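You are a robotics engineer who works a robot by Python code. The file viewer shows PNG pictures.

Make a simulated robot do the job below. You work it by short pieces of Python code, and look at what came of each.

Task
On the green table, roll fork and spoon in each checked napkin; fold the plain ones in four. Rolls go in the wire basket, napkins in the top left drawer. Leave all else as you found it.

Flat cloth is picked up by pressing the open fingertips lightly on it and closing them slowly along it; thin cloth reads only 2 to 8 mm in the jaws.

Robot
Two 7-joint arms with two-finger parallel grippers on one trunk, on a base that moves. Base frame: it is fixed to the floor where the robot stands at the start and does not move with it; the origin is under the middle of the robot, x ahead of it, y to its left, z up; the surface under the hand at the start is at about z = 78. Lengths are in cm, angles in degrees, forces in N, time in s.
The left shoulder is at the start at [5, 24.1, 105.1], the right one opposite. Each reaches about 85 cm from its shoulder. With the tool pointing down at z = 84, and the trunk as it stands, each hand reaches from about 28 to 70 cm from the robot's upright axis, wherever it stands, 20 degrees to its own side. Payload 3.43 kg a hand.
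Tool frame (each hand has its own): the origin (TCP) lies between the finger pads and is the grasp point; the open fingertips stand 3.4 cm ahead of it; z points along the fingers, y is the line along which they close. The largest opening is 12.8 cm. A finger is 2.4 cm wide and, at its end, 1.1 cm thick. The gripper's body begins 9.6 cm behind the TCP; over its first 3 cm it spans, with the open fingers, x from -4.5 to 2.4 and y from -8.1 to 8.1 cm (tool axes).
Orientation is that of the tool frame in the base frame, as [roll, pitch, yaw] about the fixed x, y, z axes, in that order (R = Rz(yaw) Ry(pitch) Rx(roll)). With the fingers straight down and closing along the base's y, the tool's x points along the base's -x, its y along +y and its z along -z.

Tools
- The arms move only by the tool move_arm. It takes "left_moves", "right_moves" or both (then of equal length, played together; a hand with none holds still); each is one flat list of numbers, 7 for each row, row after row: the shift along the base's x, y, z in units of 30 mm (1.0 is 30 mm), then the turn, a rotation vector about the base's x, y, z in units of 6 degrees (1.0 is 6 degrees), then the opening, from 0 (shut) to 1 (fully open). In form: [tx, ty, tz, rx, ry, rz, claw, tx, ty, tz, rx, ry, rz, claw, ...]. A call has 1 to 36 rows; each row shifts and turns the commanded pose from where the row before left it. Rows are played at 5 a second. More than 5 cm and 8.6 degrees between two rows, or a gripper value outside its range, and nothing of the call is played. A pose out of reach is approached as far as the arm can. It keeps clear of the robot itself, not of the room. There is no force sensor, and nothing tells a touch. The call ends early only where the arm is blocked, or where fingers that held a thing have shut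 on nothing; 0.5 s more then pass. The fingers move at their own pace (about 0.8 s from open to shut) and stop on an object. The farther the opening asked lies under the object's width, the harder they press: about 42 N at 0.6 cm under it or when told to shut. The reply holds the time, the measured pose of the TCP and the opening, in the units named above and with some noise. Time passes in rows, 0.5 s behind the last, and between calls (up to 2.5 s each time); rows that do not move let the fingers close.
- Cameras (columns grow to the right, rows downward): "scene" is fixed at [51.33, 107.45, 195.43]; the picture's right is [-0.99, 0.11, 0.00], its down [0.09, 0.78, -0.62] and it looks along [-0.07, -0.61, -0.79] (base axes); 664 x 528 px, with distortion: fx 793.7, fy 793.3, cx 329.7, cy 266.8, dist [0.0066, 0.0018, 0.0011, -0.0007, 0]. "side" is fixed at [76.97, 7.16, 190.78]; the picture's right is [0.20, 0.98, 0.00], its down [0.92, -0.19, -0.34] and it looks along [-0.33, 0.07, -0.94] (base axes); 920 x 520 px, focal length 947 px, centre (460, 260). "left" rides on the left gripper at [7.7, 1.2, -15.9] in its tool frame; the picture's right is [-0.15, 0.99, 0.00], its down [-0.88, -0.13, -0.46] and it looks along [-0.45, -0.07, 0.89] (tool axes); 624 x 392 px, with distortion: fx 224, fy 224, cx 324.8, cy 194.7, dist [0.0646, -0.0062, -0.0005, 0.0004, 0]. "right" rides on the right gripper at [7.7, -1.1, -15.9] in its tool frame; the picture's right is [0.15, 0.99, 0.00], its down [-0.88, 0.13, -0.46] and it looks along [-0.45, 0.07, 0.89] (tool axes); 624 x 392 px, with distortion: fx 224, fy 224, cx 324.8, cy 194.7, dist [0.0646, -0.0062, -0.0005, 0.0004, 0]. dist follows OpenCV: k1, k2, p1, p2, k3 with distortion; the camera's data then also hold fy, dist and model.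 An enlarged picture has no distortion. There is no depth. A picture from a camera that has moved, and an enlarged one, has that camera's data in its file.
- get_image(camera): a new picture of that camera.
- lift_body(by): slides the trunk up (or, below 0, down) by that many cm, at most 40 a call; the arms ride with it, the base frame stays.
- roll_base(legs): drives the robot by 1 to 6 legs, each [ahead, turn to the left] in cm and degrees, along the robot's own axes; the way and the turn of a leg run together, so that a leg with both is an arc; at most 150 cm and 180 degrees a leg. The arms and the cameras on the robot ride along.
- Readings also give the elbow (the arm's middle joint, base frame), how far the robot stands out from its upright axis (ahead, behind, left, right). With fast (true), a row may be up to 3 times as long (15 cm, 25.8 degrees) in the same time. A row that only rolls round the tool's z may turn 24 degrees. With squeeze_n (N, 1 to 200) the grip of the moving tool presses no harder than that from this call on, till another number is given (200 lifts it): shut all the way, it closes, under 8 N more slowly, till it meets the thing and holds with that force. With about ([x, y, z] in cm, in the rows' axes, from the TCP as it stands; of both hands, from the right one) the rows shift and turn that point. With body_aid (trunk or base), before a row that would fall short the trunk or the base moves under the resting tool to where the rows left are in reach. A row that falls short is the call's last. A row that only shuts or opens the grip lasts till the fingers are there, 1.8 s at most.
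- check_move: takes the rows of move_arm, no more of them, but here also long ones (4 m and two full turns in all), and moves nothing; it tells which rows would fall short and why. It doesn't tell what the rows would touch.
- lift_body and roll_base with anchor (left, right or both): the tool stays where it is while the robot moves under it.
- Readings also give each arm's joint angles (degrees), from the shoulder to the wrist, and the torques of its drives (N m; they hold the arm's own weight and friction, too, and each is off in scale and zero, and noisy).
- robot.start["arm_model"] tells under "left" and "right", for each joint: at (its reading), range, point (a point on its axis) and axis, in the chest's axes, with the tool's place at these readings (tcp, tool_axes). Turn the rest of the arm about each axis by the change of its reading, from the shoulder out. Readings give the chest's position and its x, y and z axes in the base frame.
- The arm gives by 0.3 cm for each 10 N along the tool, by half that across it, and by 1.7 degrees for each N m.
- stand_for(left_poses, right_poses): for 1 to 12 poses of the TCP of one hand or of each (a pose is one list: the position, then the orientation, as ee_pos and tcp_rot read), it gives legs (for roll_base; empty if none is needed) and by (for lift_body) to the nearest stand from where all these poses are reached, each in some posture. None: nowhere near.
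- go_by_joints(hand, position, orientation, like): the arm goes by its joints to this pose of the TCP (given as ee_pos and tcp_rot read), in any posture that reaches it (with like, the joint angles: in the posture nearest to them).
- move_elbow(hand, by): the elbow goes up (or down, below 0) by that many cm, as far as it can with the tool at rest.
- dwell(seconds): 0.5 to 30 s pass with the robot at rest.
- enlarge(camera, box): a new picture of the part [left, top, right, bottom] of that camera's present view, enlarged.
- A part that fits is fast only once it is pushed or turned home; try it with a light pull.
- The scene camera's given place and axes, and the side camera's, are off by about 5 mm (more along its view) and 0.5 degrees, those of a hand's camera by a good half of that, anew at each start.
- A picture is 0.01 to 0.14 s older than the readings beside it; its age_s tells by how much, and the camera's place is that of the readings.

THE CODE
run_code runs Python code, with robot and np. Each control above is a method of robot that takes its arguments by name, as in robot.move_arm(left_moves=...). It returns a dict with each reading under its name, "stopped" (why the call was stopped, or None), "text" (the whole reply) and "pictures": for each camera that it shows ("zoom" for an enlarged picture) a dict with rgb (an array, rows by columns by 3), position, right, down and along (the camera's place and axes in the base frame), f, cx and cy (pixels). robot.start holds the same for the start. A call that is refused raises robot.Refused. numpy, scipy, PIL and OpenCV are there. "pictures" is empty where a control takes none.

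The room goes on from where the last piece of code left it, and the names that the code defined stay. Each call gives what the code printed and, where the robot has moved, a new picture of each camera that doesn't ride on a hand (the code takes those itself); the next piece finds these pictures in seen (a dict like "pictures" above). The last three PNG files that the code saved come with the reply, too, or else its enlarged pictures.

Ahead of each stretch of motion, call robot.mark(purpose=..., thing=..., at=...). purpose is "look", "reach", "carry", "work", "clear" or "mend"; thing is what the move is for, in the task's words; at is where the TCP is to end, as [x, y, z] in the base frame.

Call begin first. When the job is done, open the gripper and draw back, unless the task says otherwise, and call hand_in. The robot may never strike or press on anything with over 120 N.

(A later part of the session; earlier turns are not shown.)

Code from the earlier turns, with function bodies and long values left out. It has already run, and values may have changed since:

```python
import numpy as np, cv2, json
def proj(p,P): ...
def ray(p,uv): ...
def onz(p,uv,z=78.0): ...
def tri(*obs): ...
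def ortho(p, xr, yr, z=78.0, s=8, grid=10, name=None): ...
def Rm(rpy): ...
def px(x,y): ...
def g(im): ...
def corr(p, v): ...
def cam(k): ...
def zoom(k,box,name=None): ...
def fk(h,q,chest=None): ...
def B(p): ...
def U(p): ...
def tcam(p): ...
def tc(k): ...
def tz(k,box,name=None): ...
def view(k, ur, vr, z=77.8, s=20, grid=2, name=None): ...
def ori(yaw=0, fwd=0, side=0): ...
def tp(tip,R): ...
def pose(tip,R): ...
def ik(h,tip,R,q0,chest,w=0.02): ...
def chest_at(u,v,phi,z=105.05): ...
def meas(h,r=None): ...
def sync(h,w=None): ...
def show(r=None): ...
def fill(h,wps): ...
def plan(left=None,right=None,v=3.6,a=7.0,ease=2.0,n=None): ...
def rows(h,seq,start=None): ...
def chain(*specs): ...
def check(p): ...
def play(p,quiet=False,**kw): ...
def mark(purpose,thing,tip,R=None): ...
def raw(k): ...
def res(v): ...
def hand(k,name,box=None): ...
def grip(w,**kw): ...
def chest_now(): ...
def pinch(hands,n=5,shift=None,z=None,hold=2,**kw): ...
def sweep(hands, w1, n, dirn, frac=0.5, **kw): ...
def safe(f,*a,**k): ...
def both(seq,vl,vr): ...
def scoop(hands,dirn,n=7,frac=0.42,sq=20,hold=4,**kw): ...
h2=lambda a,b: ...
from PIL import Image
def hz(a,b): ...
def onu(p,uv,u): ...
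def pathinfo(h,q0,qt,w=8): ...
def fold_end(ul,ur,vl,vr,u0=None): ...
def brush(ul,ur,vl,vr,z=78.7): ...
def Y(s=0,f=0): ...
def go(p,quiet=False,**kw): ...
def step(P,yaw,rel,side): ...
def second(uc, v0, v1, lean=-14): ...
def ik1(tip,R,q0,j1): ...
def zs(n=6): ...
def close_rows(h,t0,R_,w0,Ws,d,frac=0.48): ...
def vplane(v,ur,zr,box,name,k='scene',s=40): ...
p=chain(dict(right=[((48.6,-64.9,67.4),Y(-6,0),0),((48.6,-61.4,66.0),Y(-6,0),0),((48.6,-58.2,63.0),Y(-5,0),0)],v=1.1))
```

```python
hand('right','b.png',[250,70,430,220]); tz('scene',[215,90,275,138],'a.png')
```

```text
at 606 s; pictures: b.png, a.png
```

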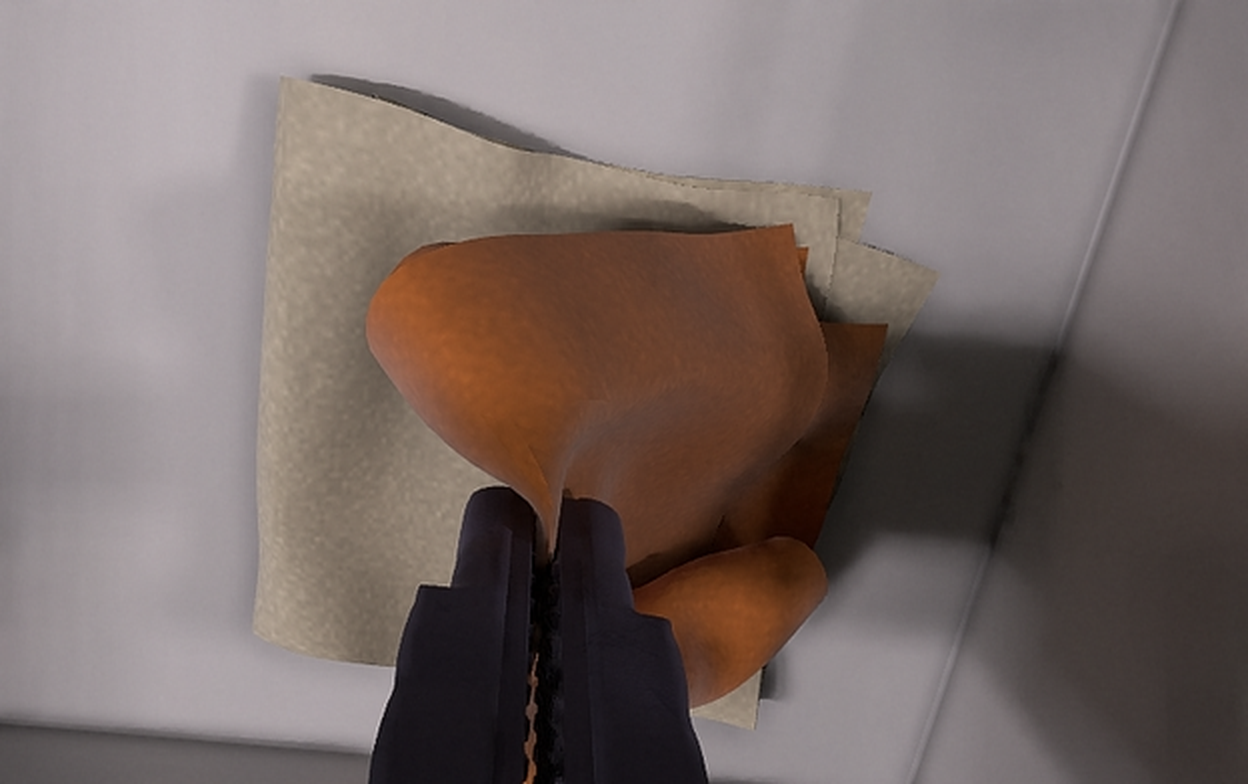

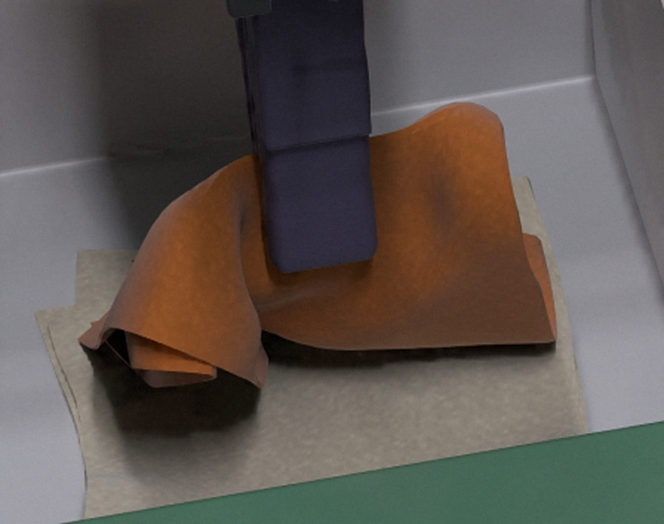

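```python
p=chain(dict(right=[((48.6,-55.4,60.8),Y(-4.5,0),0),((48.6,-53.2,58.9),Y(-4,0),0)],v=1.0))
go(p,squeeze_n=60)
hand('right','b.png',[260,70,460,230]); tz('scene',[215,95,275,143],'a.png'); tz('side',[0,440,100,520],'c.png')
```

```text
check: 9 rows; every row is in reach
t 608.2 stopped None base [12.88, 0.01, 14.8] chest [13.09, 0.02, 105.06]
  left tip [73.75 39.73 81.02] err [-0.05  0.13  0.02] [-0.  -0.3 -0.4] w 12.31 q [106.1, 33.4, -121.9, 52.4, 113.6, -70.7, 6.4] tq [15.74, -1.57, 4.97, -2.41, -0.08, 0.16, 0.01]
  right tip [ 48.51 -53.28  58.96] err [-0.09 -0.08  0.06] [ 0.1 -0.1  0.2] w 0.29 q [81.2, 92.0, -118.5, 98.8, -100.9, 54.3, 18.1] tq [4.27, 2.0, 5.41, 0.73, -0.06, -0.08, -0.02]
at 608 s; pictures: scene, side, b.png, a.png, c.png
```

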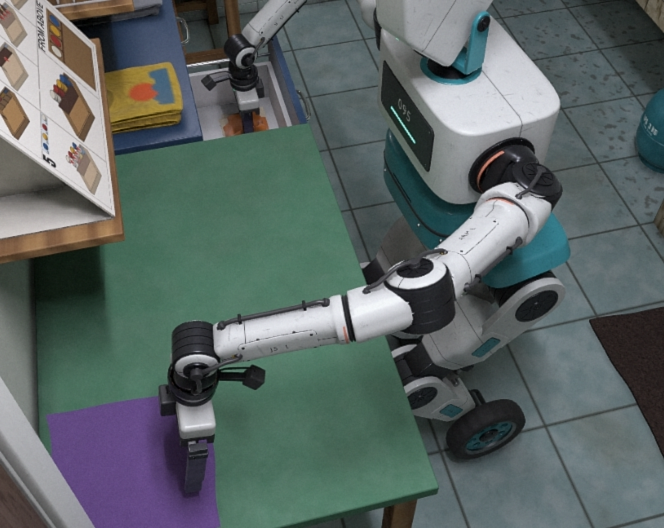

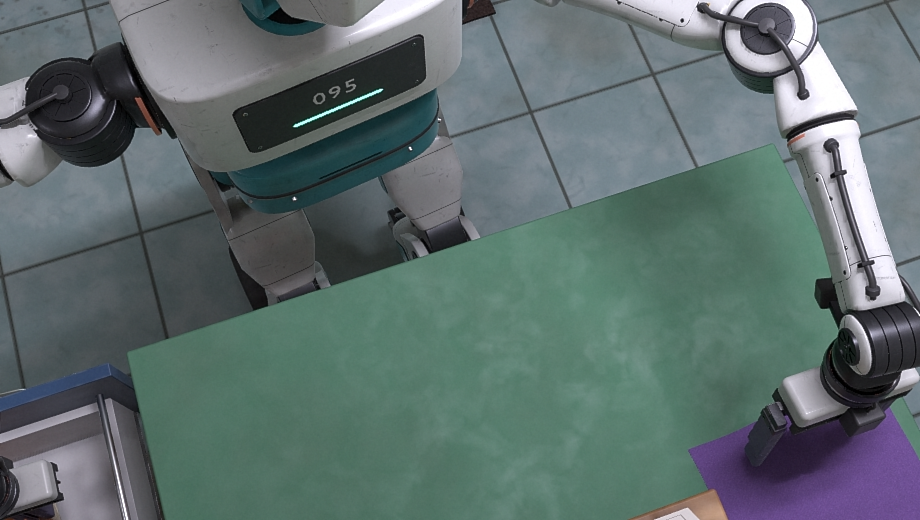

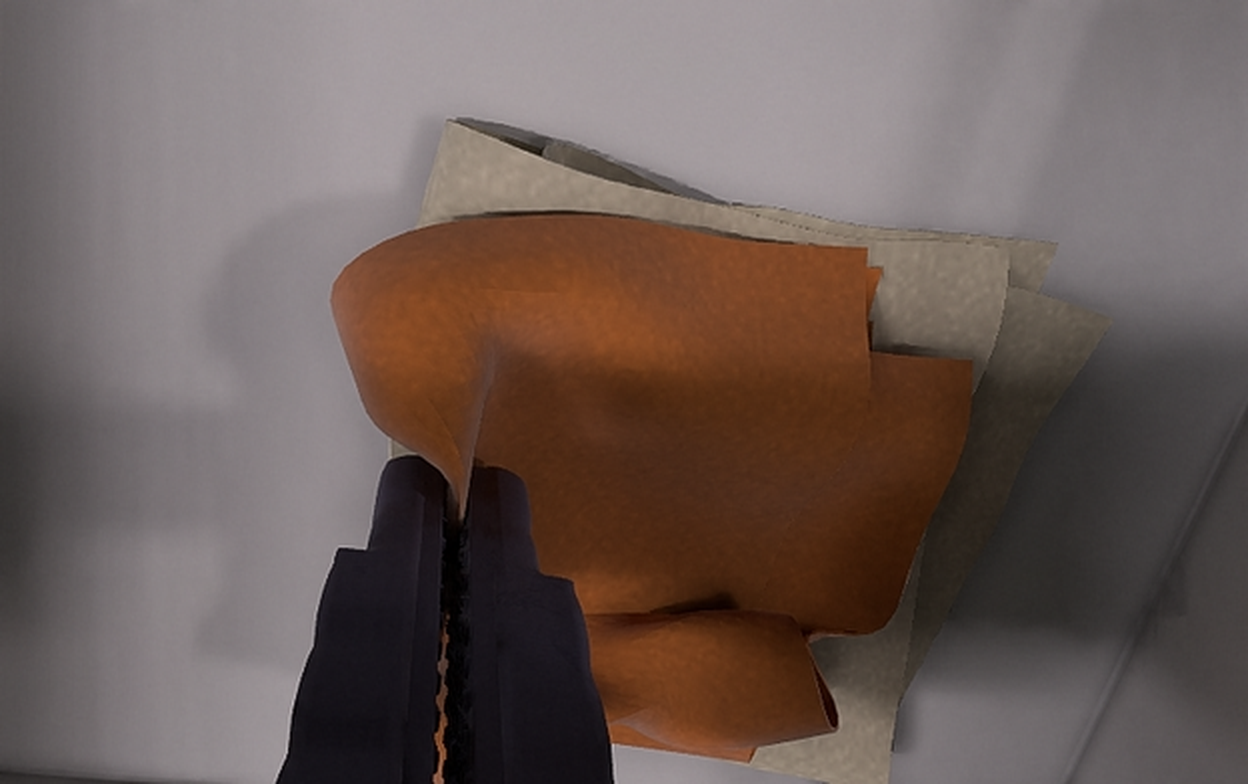

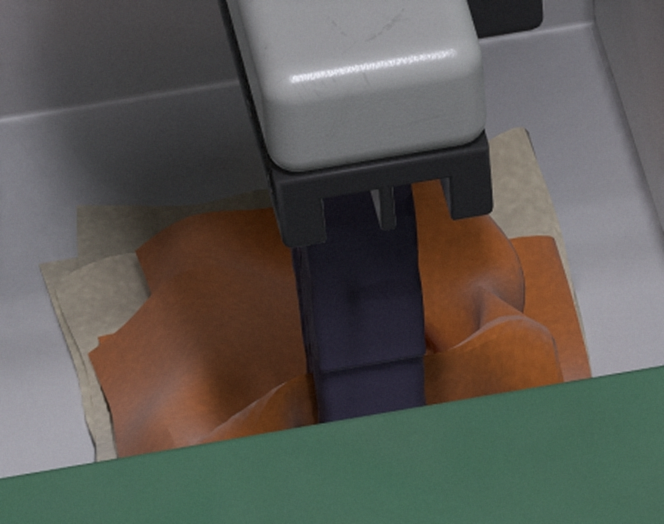

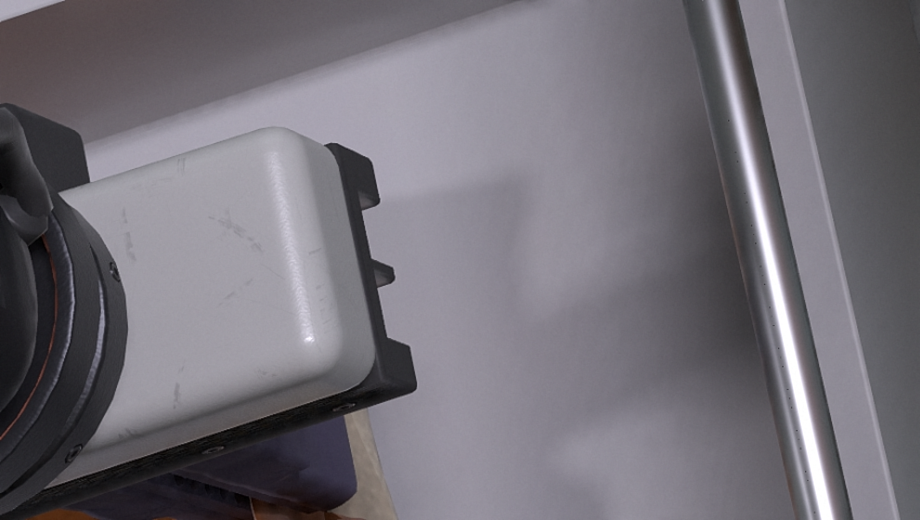

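```python
mark('clear','orange napkin',(48.6,-50.2,63),Y(0,0))
p=chain(dict(right=[((48.6,-53.0,58.7),Y(-3,0),2.8)],n=1),
        dict(right=[((48.6,-52.4,58.4),Y(-1.5,0),2.8)],n=3),
        dict(right=[((48.6,-49.8,58.2),Y(2,0),2.8)],n=5),
        dict(right=[((48.6,-49.6,60.5),Y(2,0),2.8),((48.6,-50.2,64),Y(0,0),2.8)],v=1.8))
go(p)
hand('right','b.png',[260,70,480,250]); tz('scene',[215,95,275,143],'a.png'); view('right',(38,60),(-70,-44),z=56.5,s=36,name='c.png')
```

```text
check: 15 rows; every row is in reach
t 611.5 stopped None base [12.88, 0.01, 14.8] chest [13.1, 0.03, 104.81]
  left tip [73.76 39.74 81.04] err [-0.04  0.14  0.04] [-0.  -0.3 -0.4] w 12.31 q [106.4, 33.4, -121.8, 52.3, 113.7, -70.9, 6.4] tq [15.29, -2.13, 4.92, -2.53, -0.08, 0.24, 0.0]
  right tip [ 48.53 -50.29  64.04] err [-0.07 -0.09  0.04] [0.1 0.  0.2] w 2.77 q [86.6, 97.5, -113.0, 105.9, -97.2, 64.5, 16.5] tq [3.97, 0.19, 6.09, 0.67, -0.04, 0.05, 0.03]
at 612 s; pictures: scene, side, b.png, a.png, c.png
```

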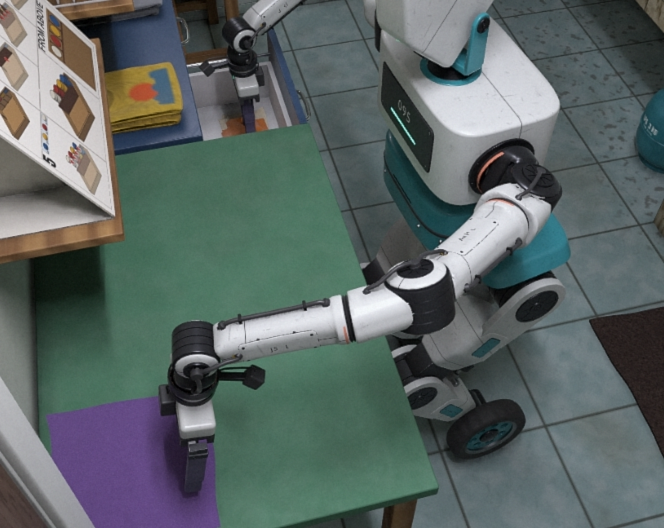

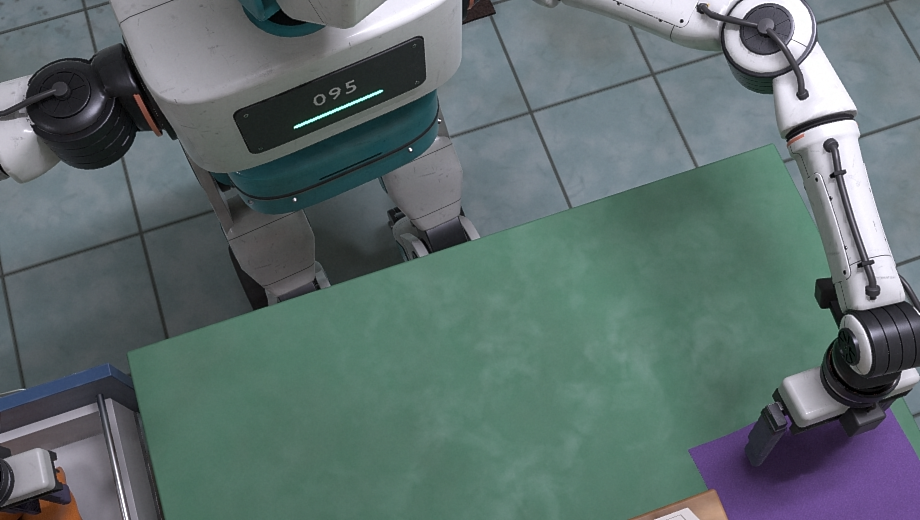

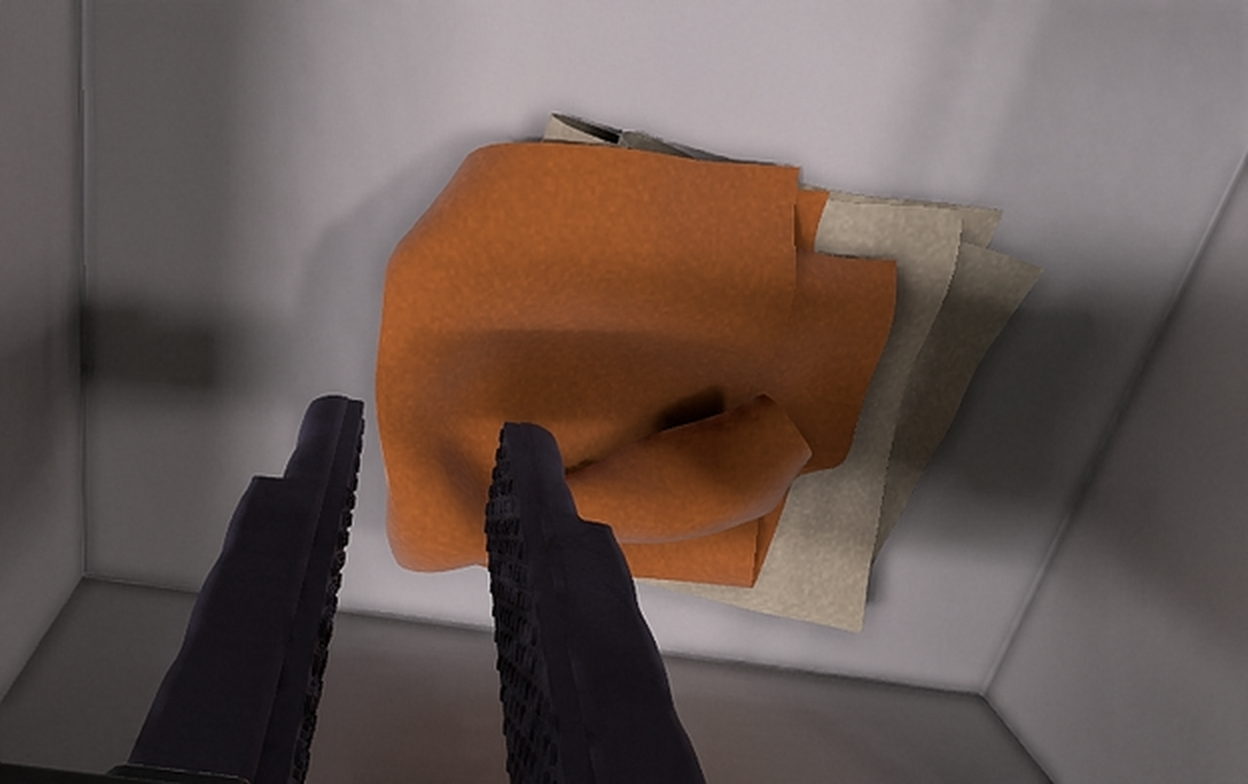

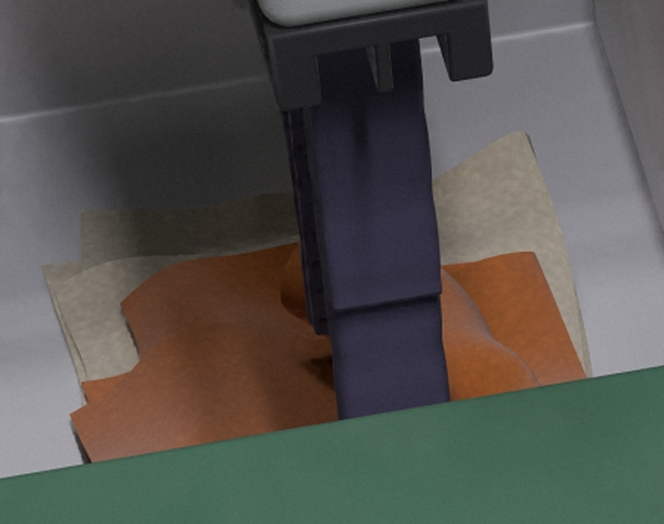

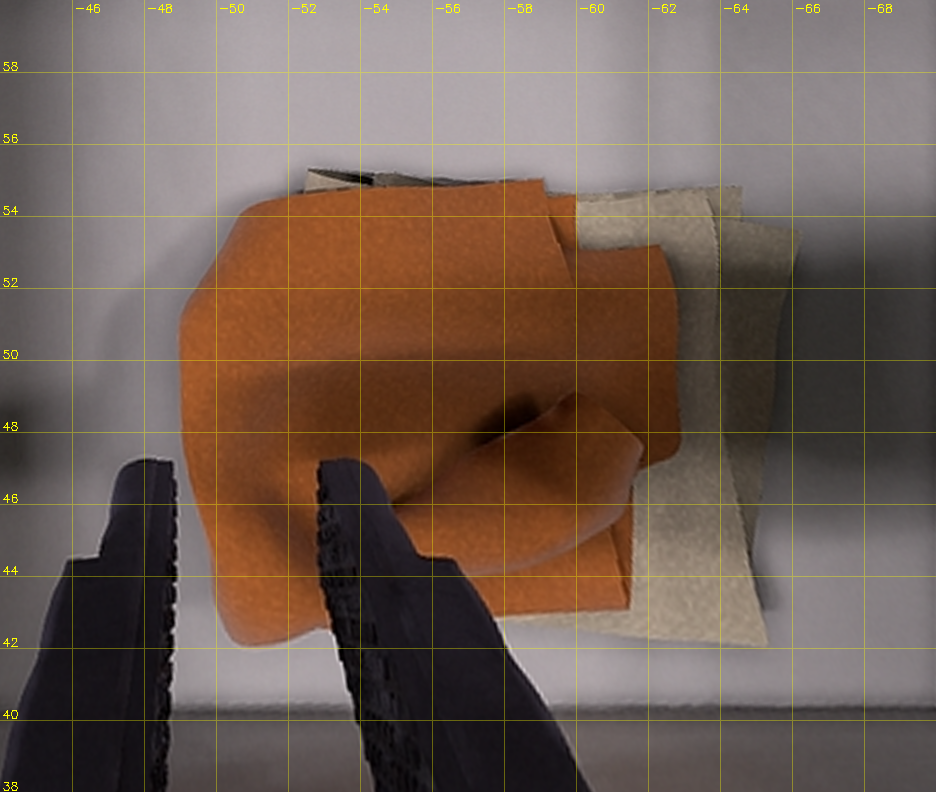

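```python
pA=hand('right','b.png',[350,140,440,215]); tz('side',[0,455,110,520],'c.png'); print(pA['position'])
```

```text
[ 56.55135759 -49.56185366  83.18615946]
at 612 s; pictures: b.png, c.png
```

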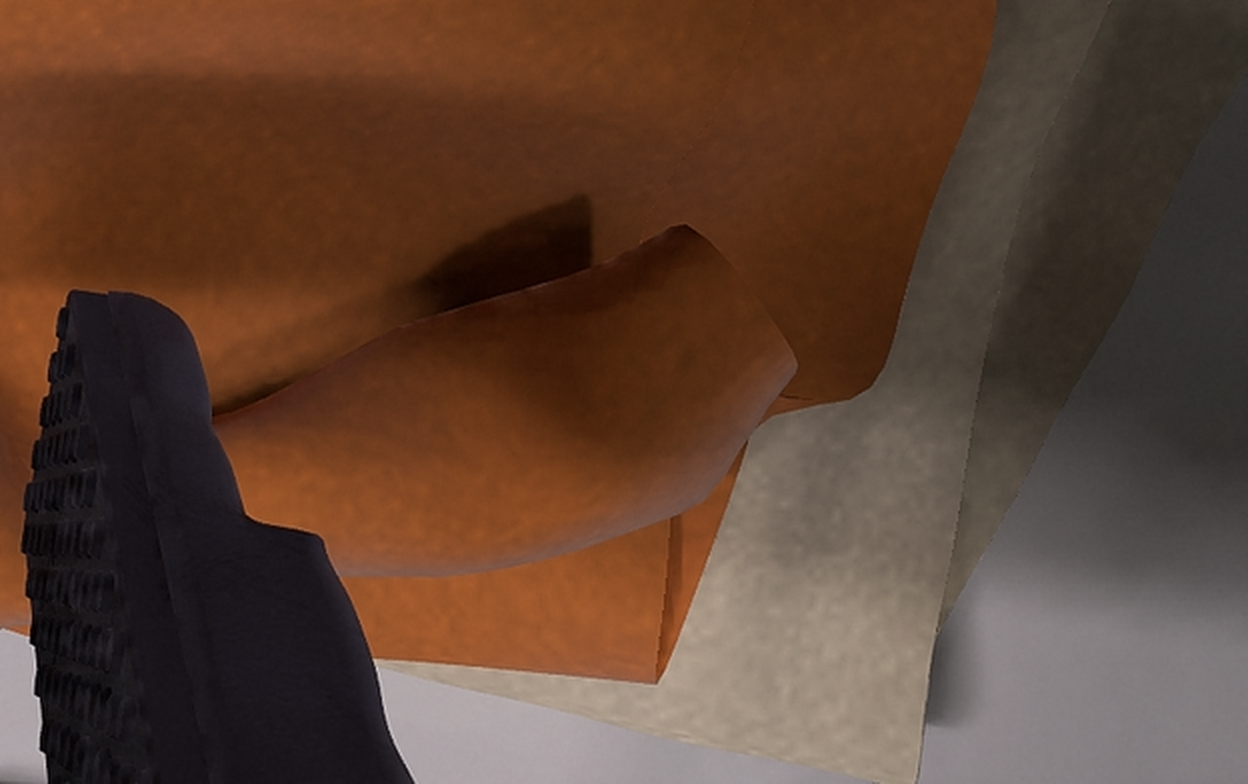

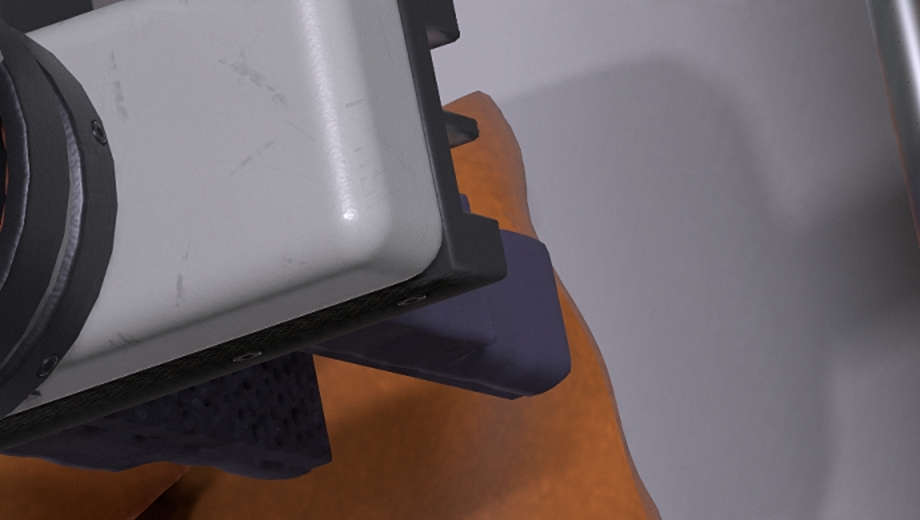

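```python
ps=tz('scene',[170,10,290,130])
im=ps['rgb'].copy()
t,R=meas('right'); T=tp(t,R)
for x in (7.7,9.7,11.7):
    for z in (-15.9,-18,-20):
        P=T+R@np.array([x,-1.1,z]); c=proj(ps,P[None])[0]; cv2.circle(im,tuple(int(a) for a in c),2,(255,255,0),-1)
for z,col in ((74,(255,0,0)),(76,(0,255,0)),(78,(0,255,255))):
    c=proj(ps,np.array([[60.9,v,z] for v in (-75,-65,-55,-45,-37)]))
    for a in c: cv2.circle(im,tuple(int(b) for b in a),2,col,-1)
Image.fromarray(im).resize((im.shape[1]*2,im.shape[0]*2),Image.LANCZOS).save('a.png'); print(R.round(2),T)
```

```text
[[ 1.  0. -0.]
 [ 0. -1.  0.]
 [-0. -0. -1.]] [ 48.53275787 -50.2939113   67.44      ]
at 612 s; pictures: a.png
```

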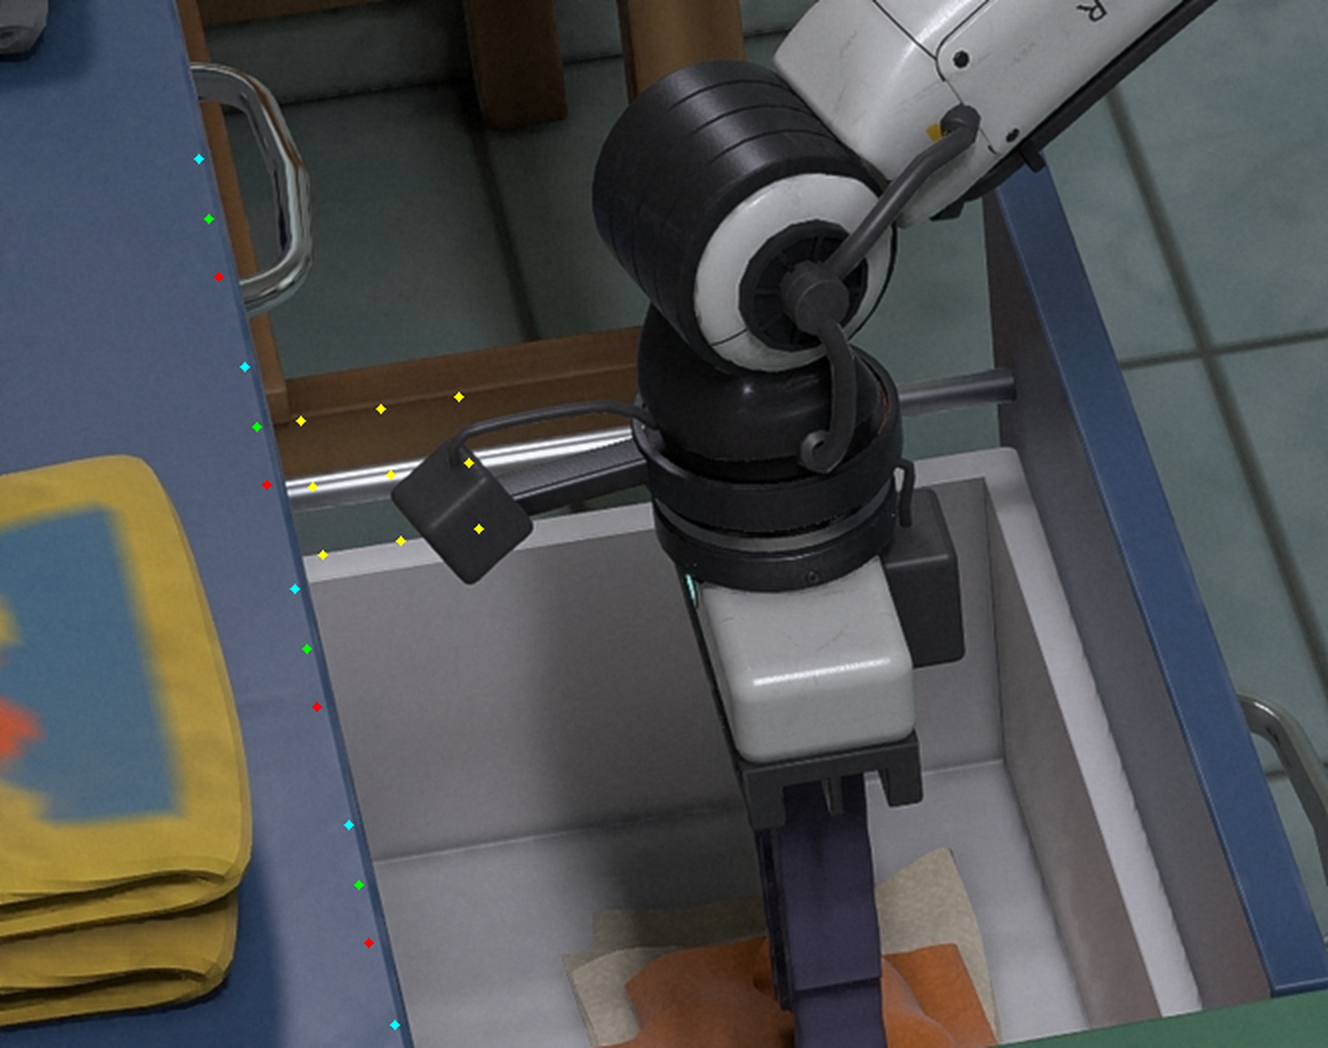

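```python
mark('mend','orange napkin',(51.6,-58.0,58.0),Y(0,7))
p=chain(dict(right=[((51.0,-55.5,62.2),Y(0,4),1.3),((51.6,-58.0,59.4),Y(0,7),1.3)],v=2.0))
go(p)
hand('right','b.png',[250,100,420,250]); tz('scene',[215,95,275,143],'a.png'); view('right',(38,60),(-70,-44),z=56.7,s=36,name='c.png')
```

```text
check: 7 rows; every row is in reach
t 613.2 stopped None base [12.88, 0.01, 14.8] chest [13.09, 0.02, 104.81]
  left tip [73.75 39.73 81.03] err [-0.05  0.13  0.03] [-0.  -0.3 -0.4] w 12.31 q [106.4, 33.4, -121.8, 52.4, 113.7, -70.9, 6.4] tq [15.65, -1.91, 5.03, -2.56, -0.06, 0.19, -0.05]
  right tip [ 51.54 -58.08  59.41] err [-0.06 -0.08  0.01] [ 0.  -0.2  0.3] w 1.33 q [81.3, 93.8, -117.7, 87.9, -87.7, 46.4, -0.3] tq [4.19, 2.51, 5.97, 0.22, -0.08, -0.22, 0.04]
at 613 s; pictures: scene, side, b.png, a.png, c.png
```

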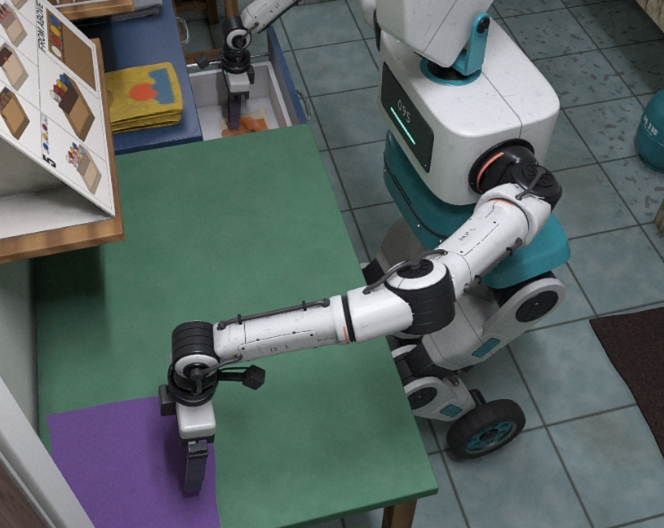

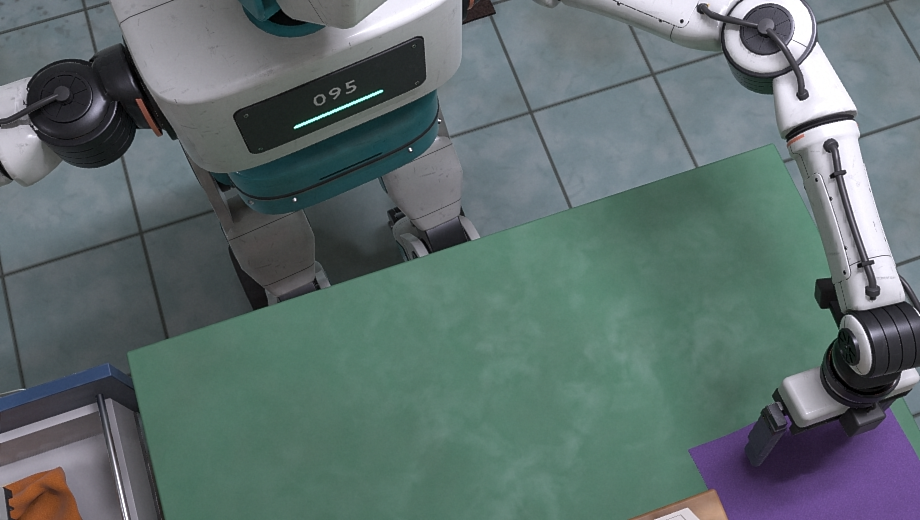

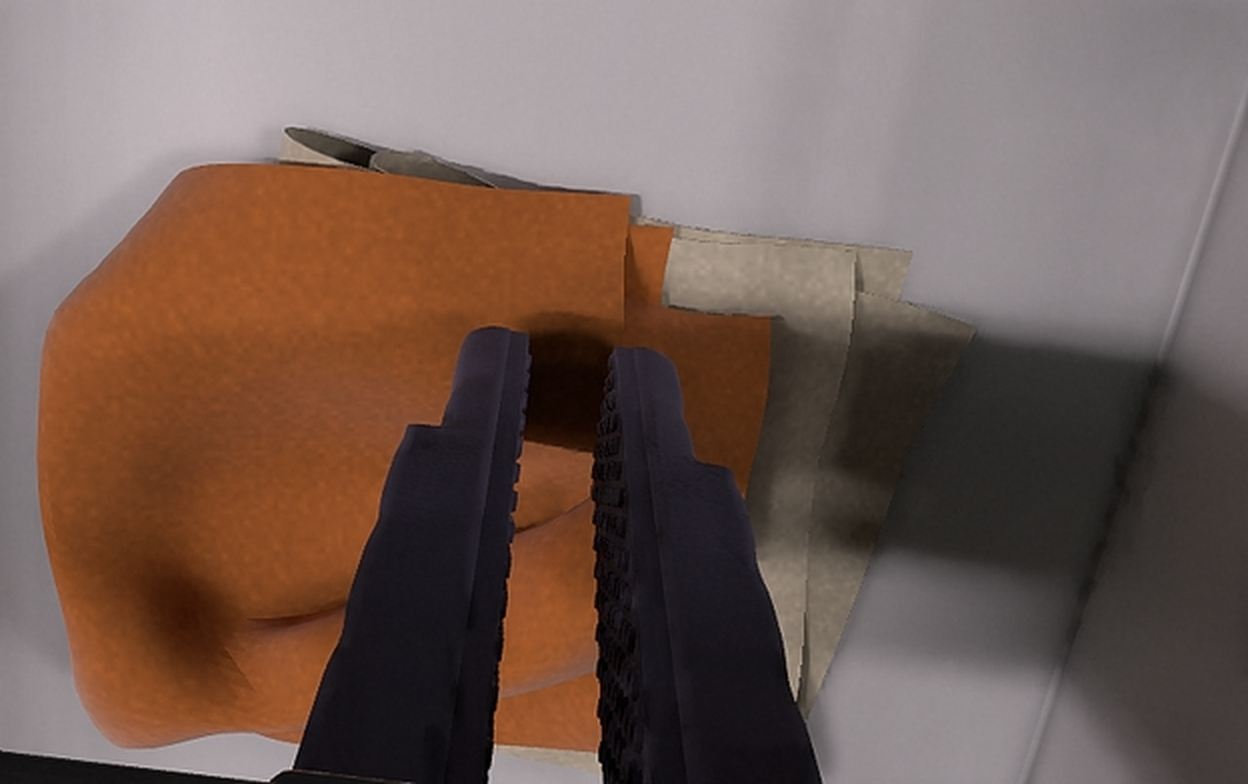

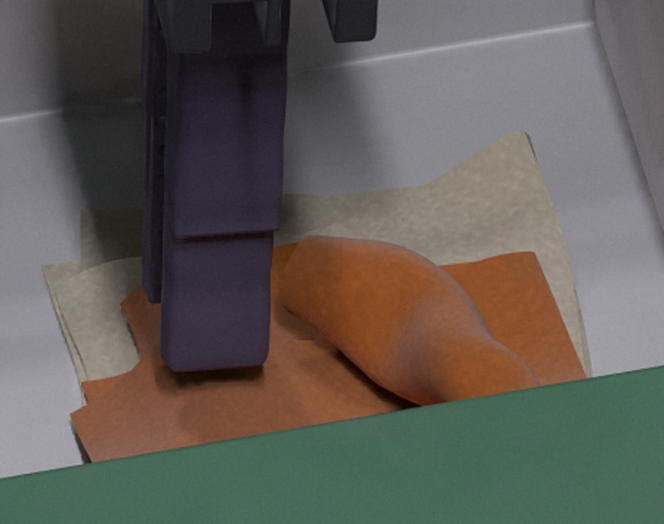

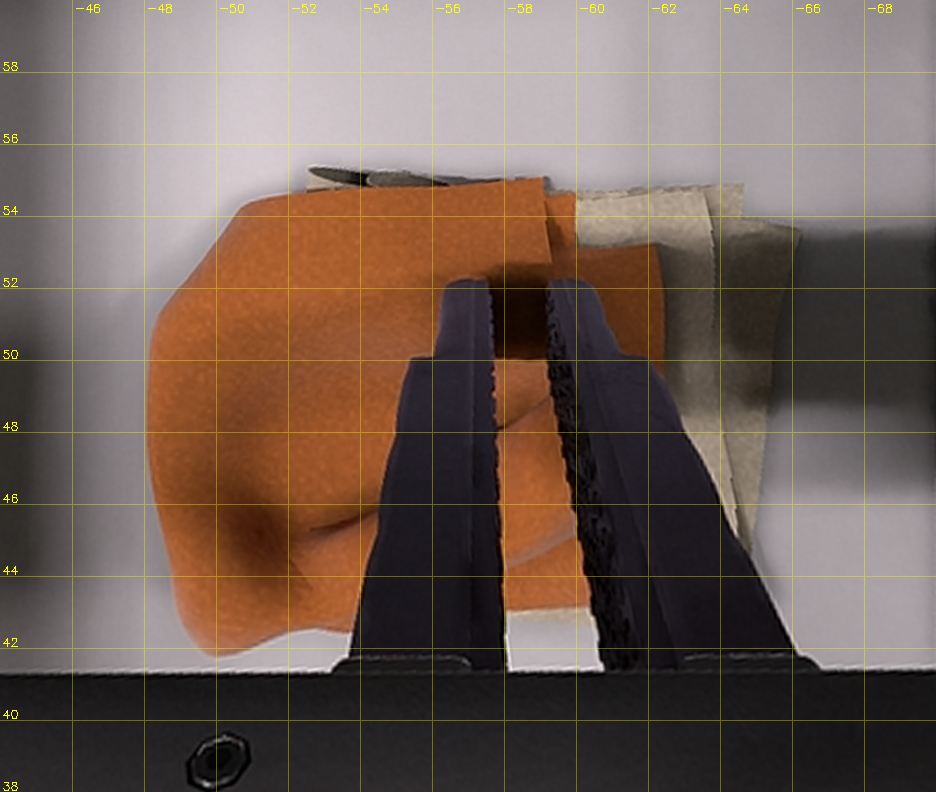

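```python
mark('mend','orange napkin',(46.5,-58.6,57.8),Y(0,-8))
p=chain(dict(right=[((51.3,-58.0,57.5),Y(0,5),1.3),((49.5,-58.2,57.2),Y(0,0),1.3),((46.8,-58.6,57.7),Y(0,-7),1.3)],v=0.9))
go(p)
hand('right','b.png',[250,100,420,250]); tz('scene',[215,95,275,143],'a.png'); tz('side',[0,455,110,520],'c.png')
```

```text
check: 10 rows; every row is in reach
t 615.7 stopped None base [12.88, 0.01, 14.8] chest [13.09, 0.02, 104.81]
  left tip [73.75 39.73 81.02] err [-0.05  0.13  0.02] [-0.  -0.3 -0.4] w 12.31 q [106.3, 33.4, -121.8, 52.4, 113.7, -70.9, 6.4] tq [15.77, -1.57, 5.08, -2.31, -0.12, 0.2, -0.02]
  right tip [ 46.78 -58.65  57.75] err [-0.02 -0.05  0.05] [ 0.2 -0.2  0.1] w 1.33 q [78.4, 88.4, -118.2, 81.3, -83.4, 57.6, -2.8] tq [4.93, 2.61, 5.1, -0.35, 0.04, 0.03, -0.02]
at 616 s; pictures: scene, side, b.png, a.png, c.png
```

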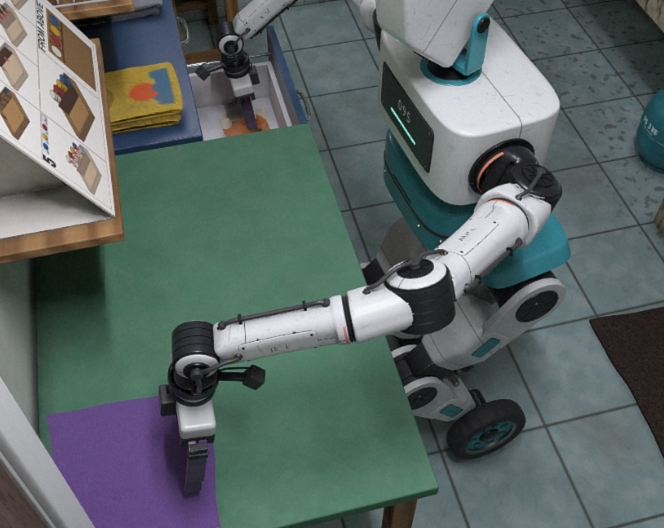

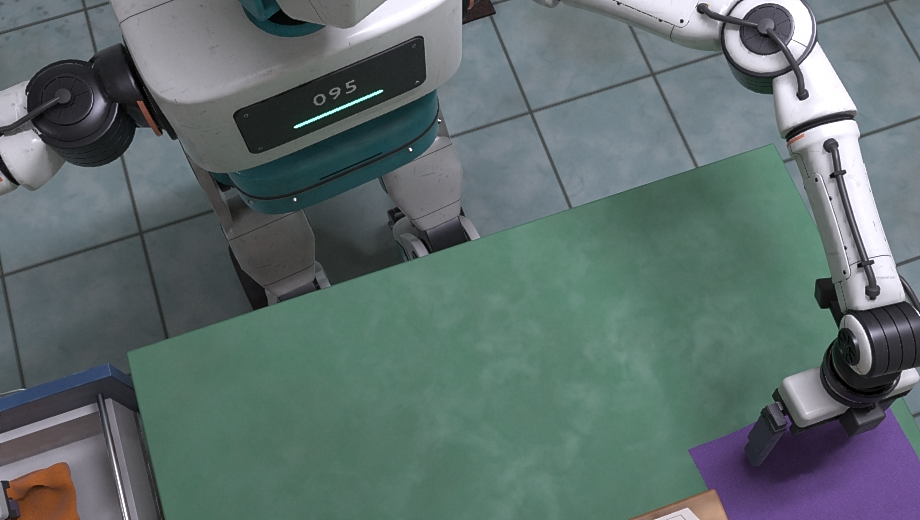

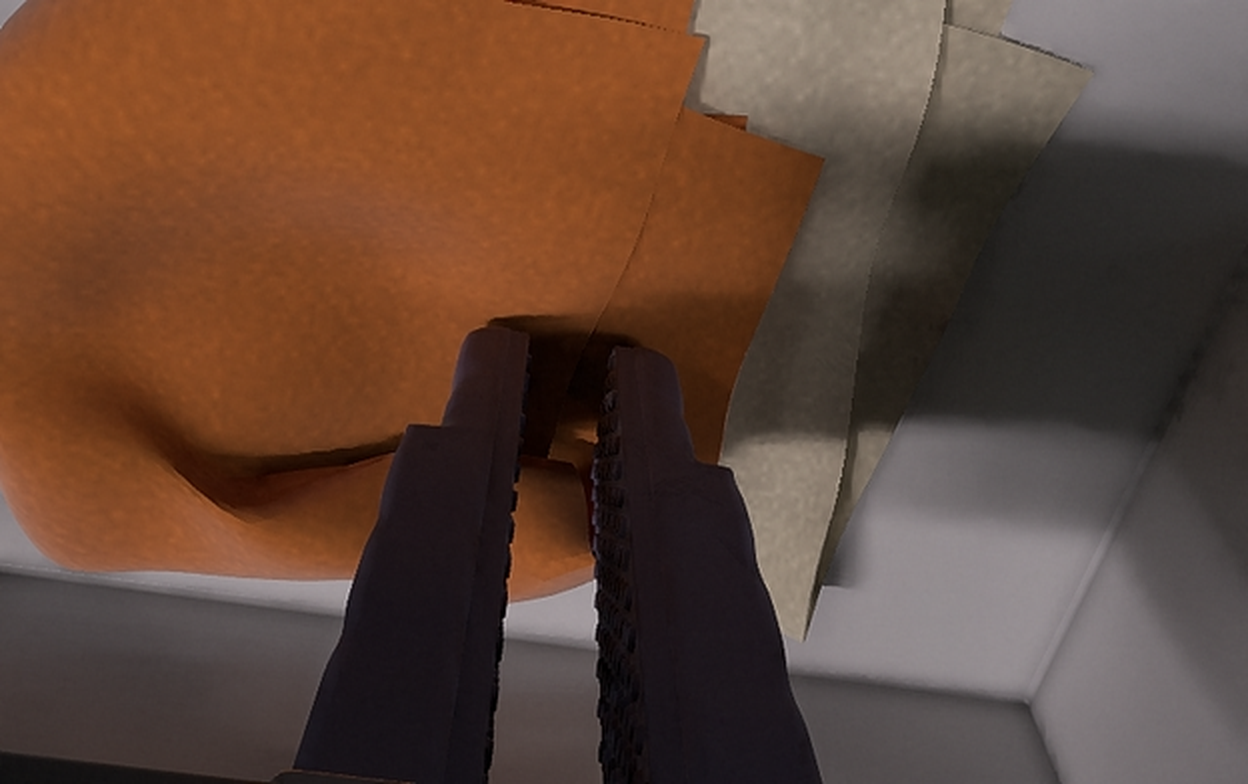

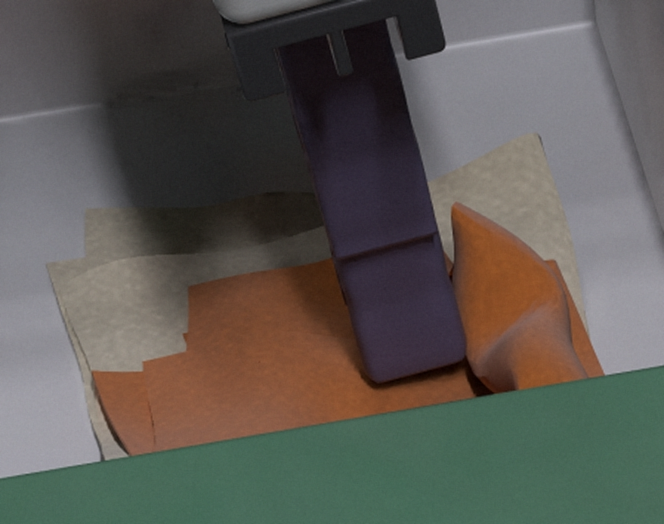

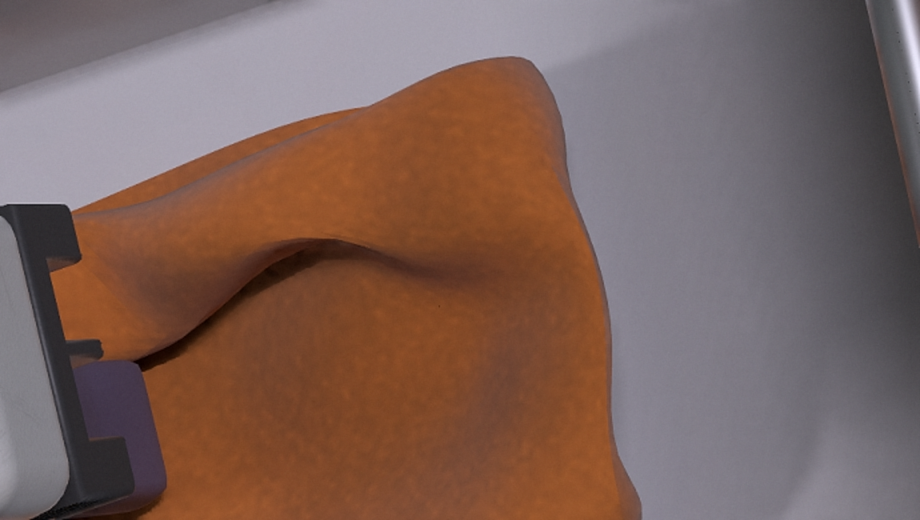

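```python
mark('mend','orange napkin',(43,-59,59.2),Y(0,-13))
p=chain(dict(right=[((46.2,-58.7,58.9),Y(0,-9),1.3),((44.4,-58.9,59.3),Y(0,-12),1.3),((42.7,-59.0,58.9),Y(0,-13),1.3)],v=0.9),
        dict(right=[((42.8,-59.0,60.6),Y(0,-12),1.3),((44.5,-58.6,62.6),Y(0,-6),1.3)],v=1.5))
go(p)
hand('right','b.png',[220,50,420,230]); tz('scene',[215,95,275,143],'a.png'); view('right',(38,60),(-70,-44),z=56.7,s=36,name='c.png')
```

```text
check: 13 rows; every row is in reach
t 618.6 stopped None base [12.88, 0.01, 14.8] chest [13.09, 0.02, 104.81]
  left tip [73.75 39.73 81.02] err [-0.05  0.13  0.02] [-0.  -0.3 -0.4] w 12.31 q [106.3, 33.4, -121.8, 52.4, 113.7, -70.9, 6.4] tq [16.01, -1.67, 5.12, -2.64, -0.12, 0.16, 0.0]
  right tip [ 44.4  -58.66  62.61] err [-0.1  -0.06  0.01] [ 0.1 -0.1  0.2] w 1.33 q [80.7, 99.1, -111.1, 91.7, -89.4, 65.6, -1.2] tq [3.46, 1.99, 5.94, -0.08, 0.09, 0.02, -0.04]
at 619 s; pictures: scene, side, b.png, a.png, c.png
```

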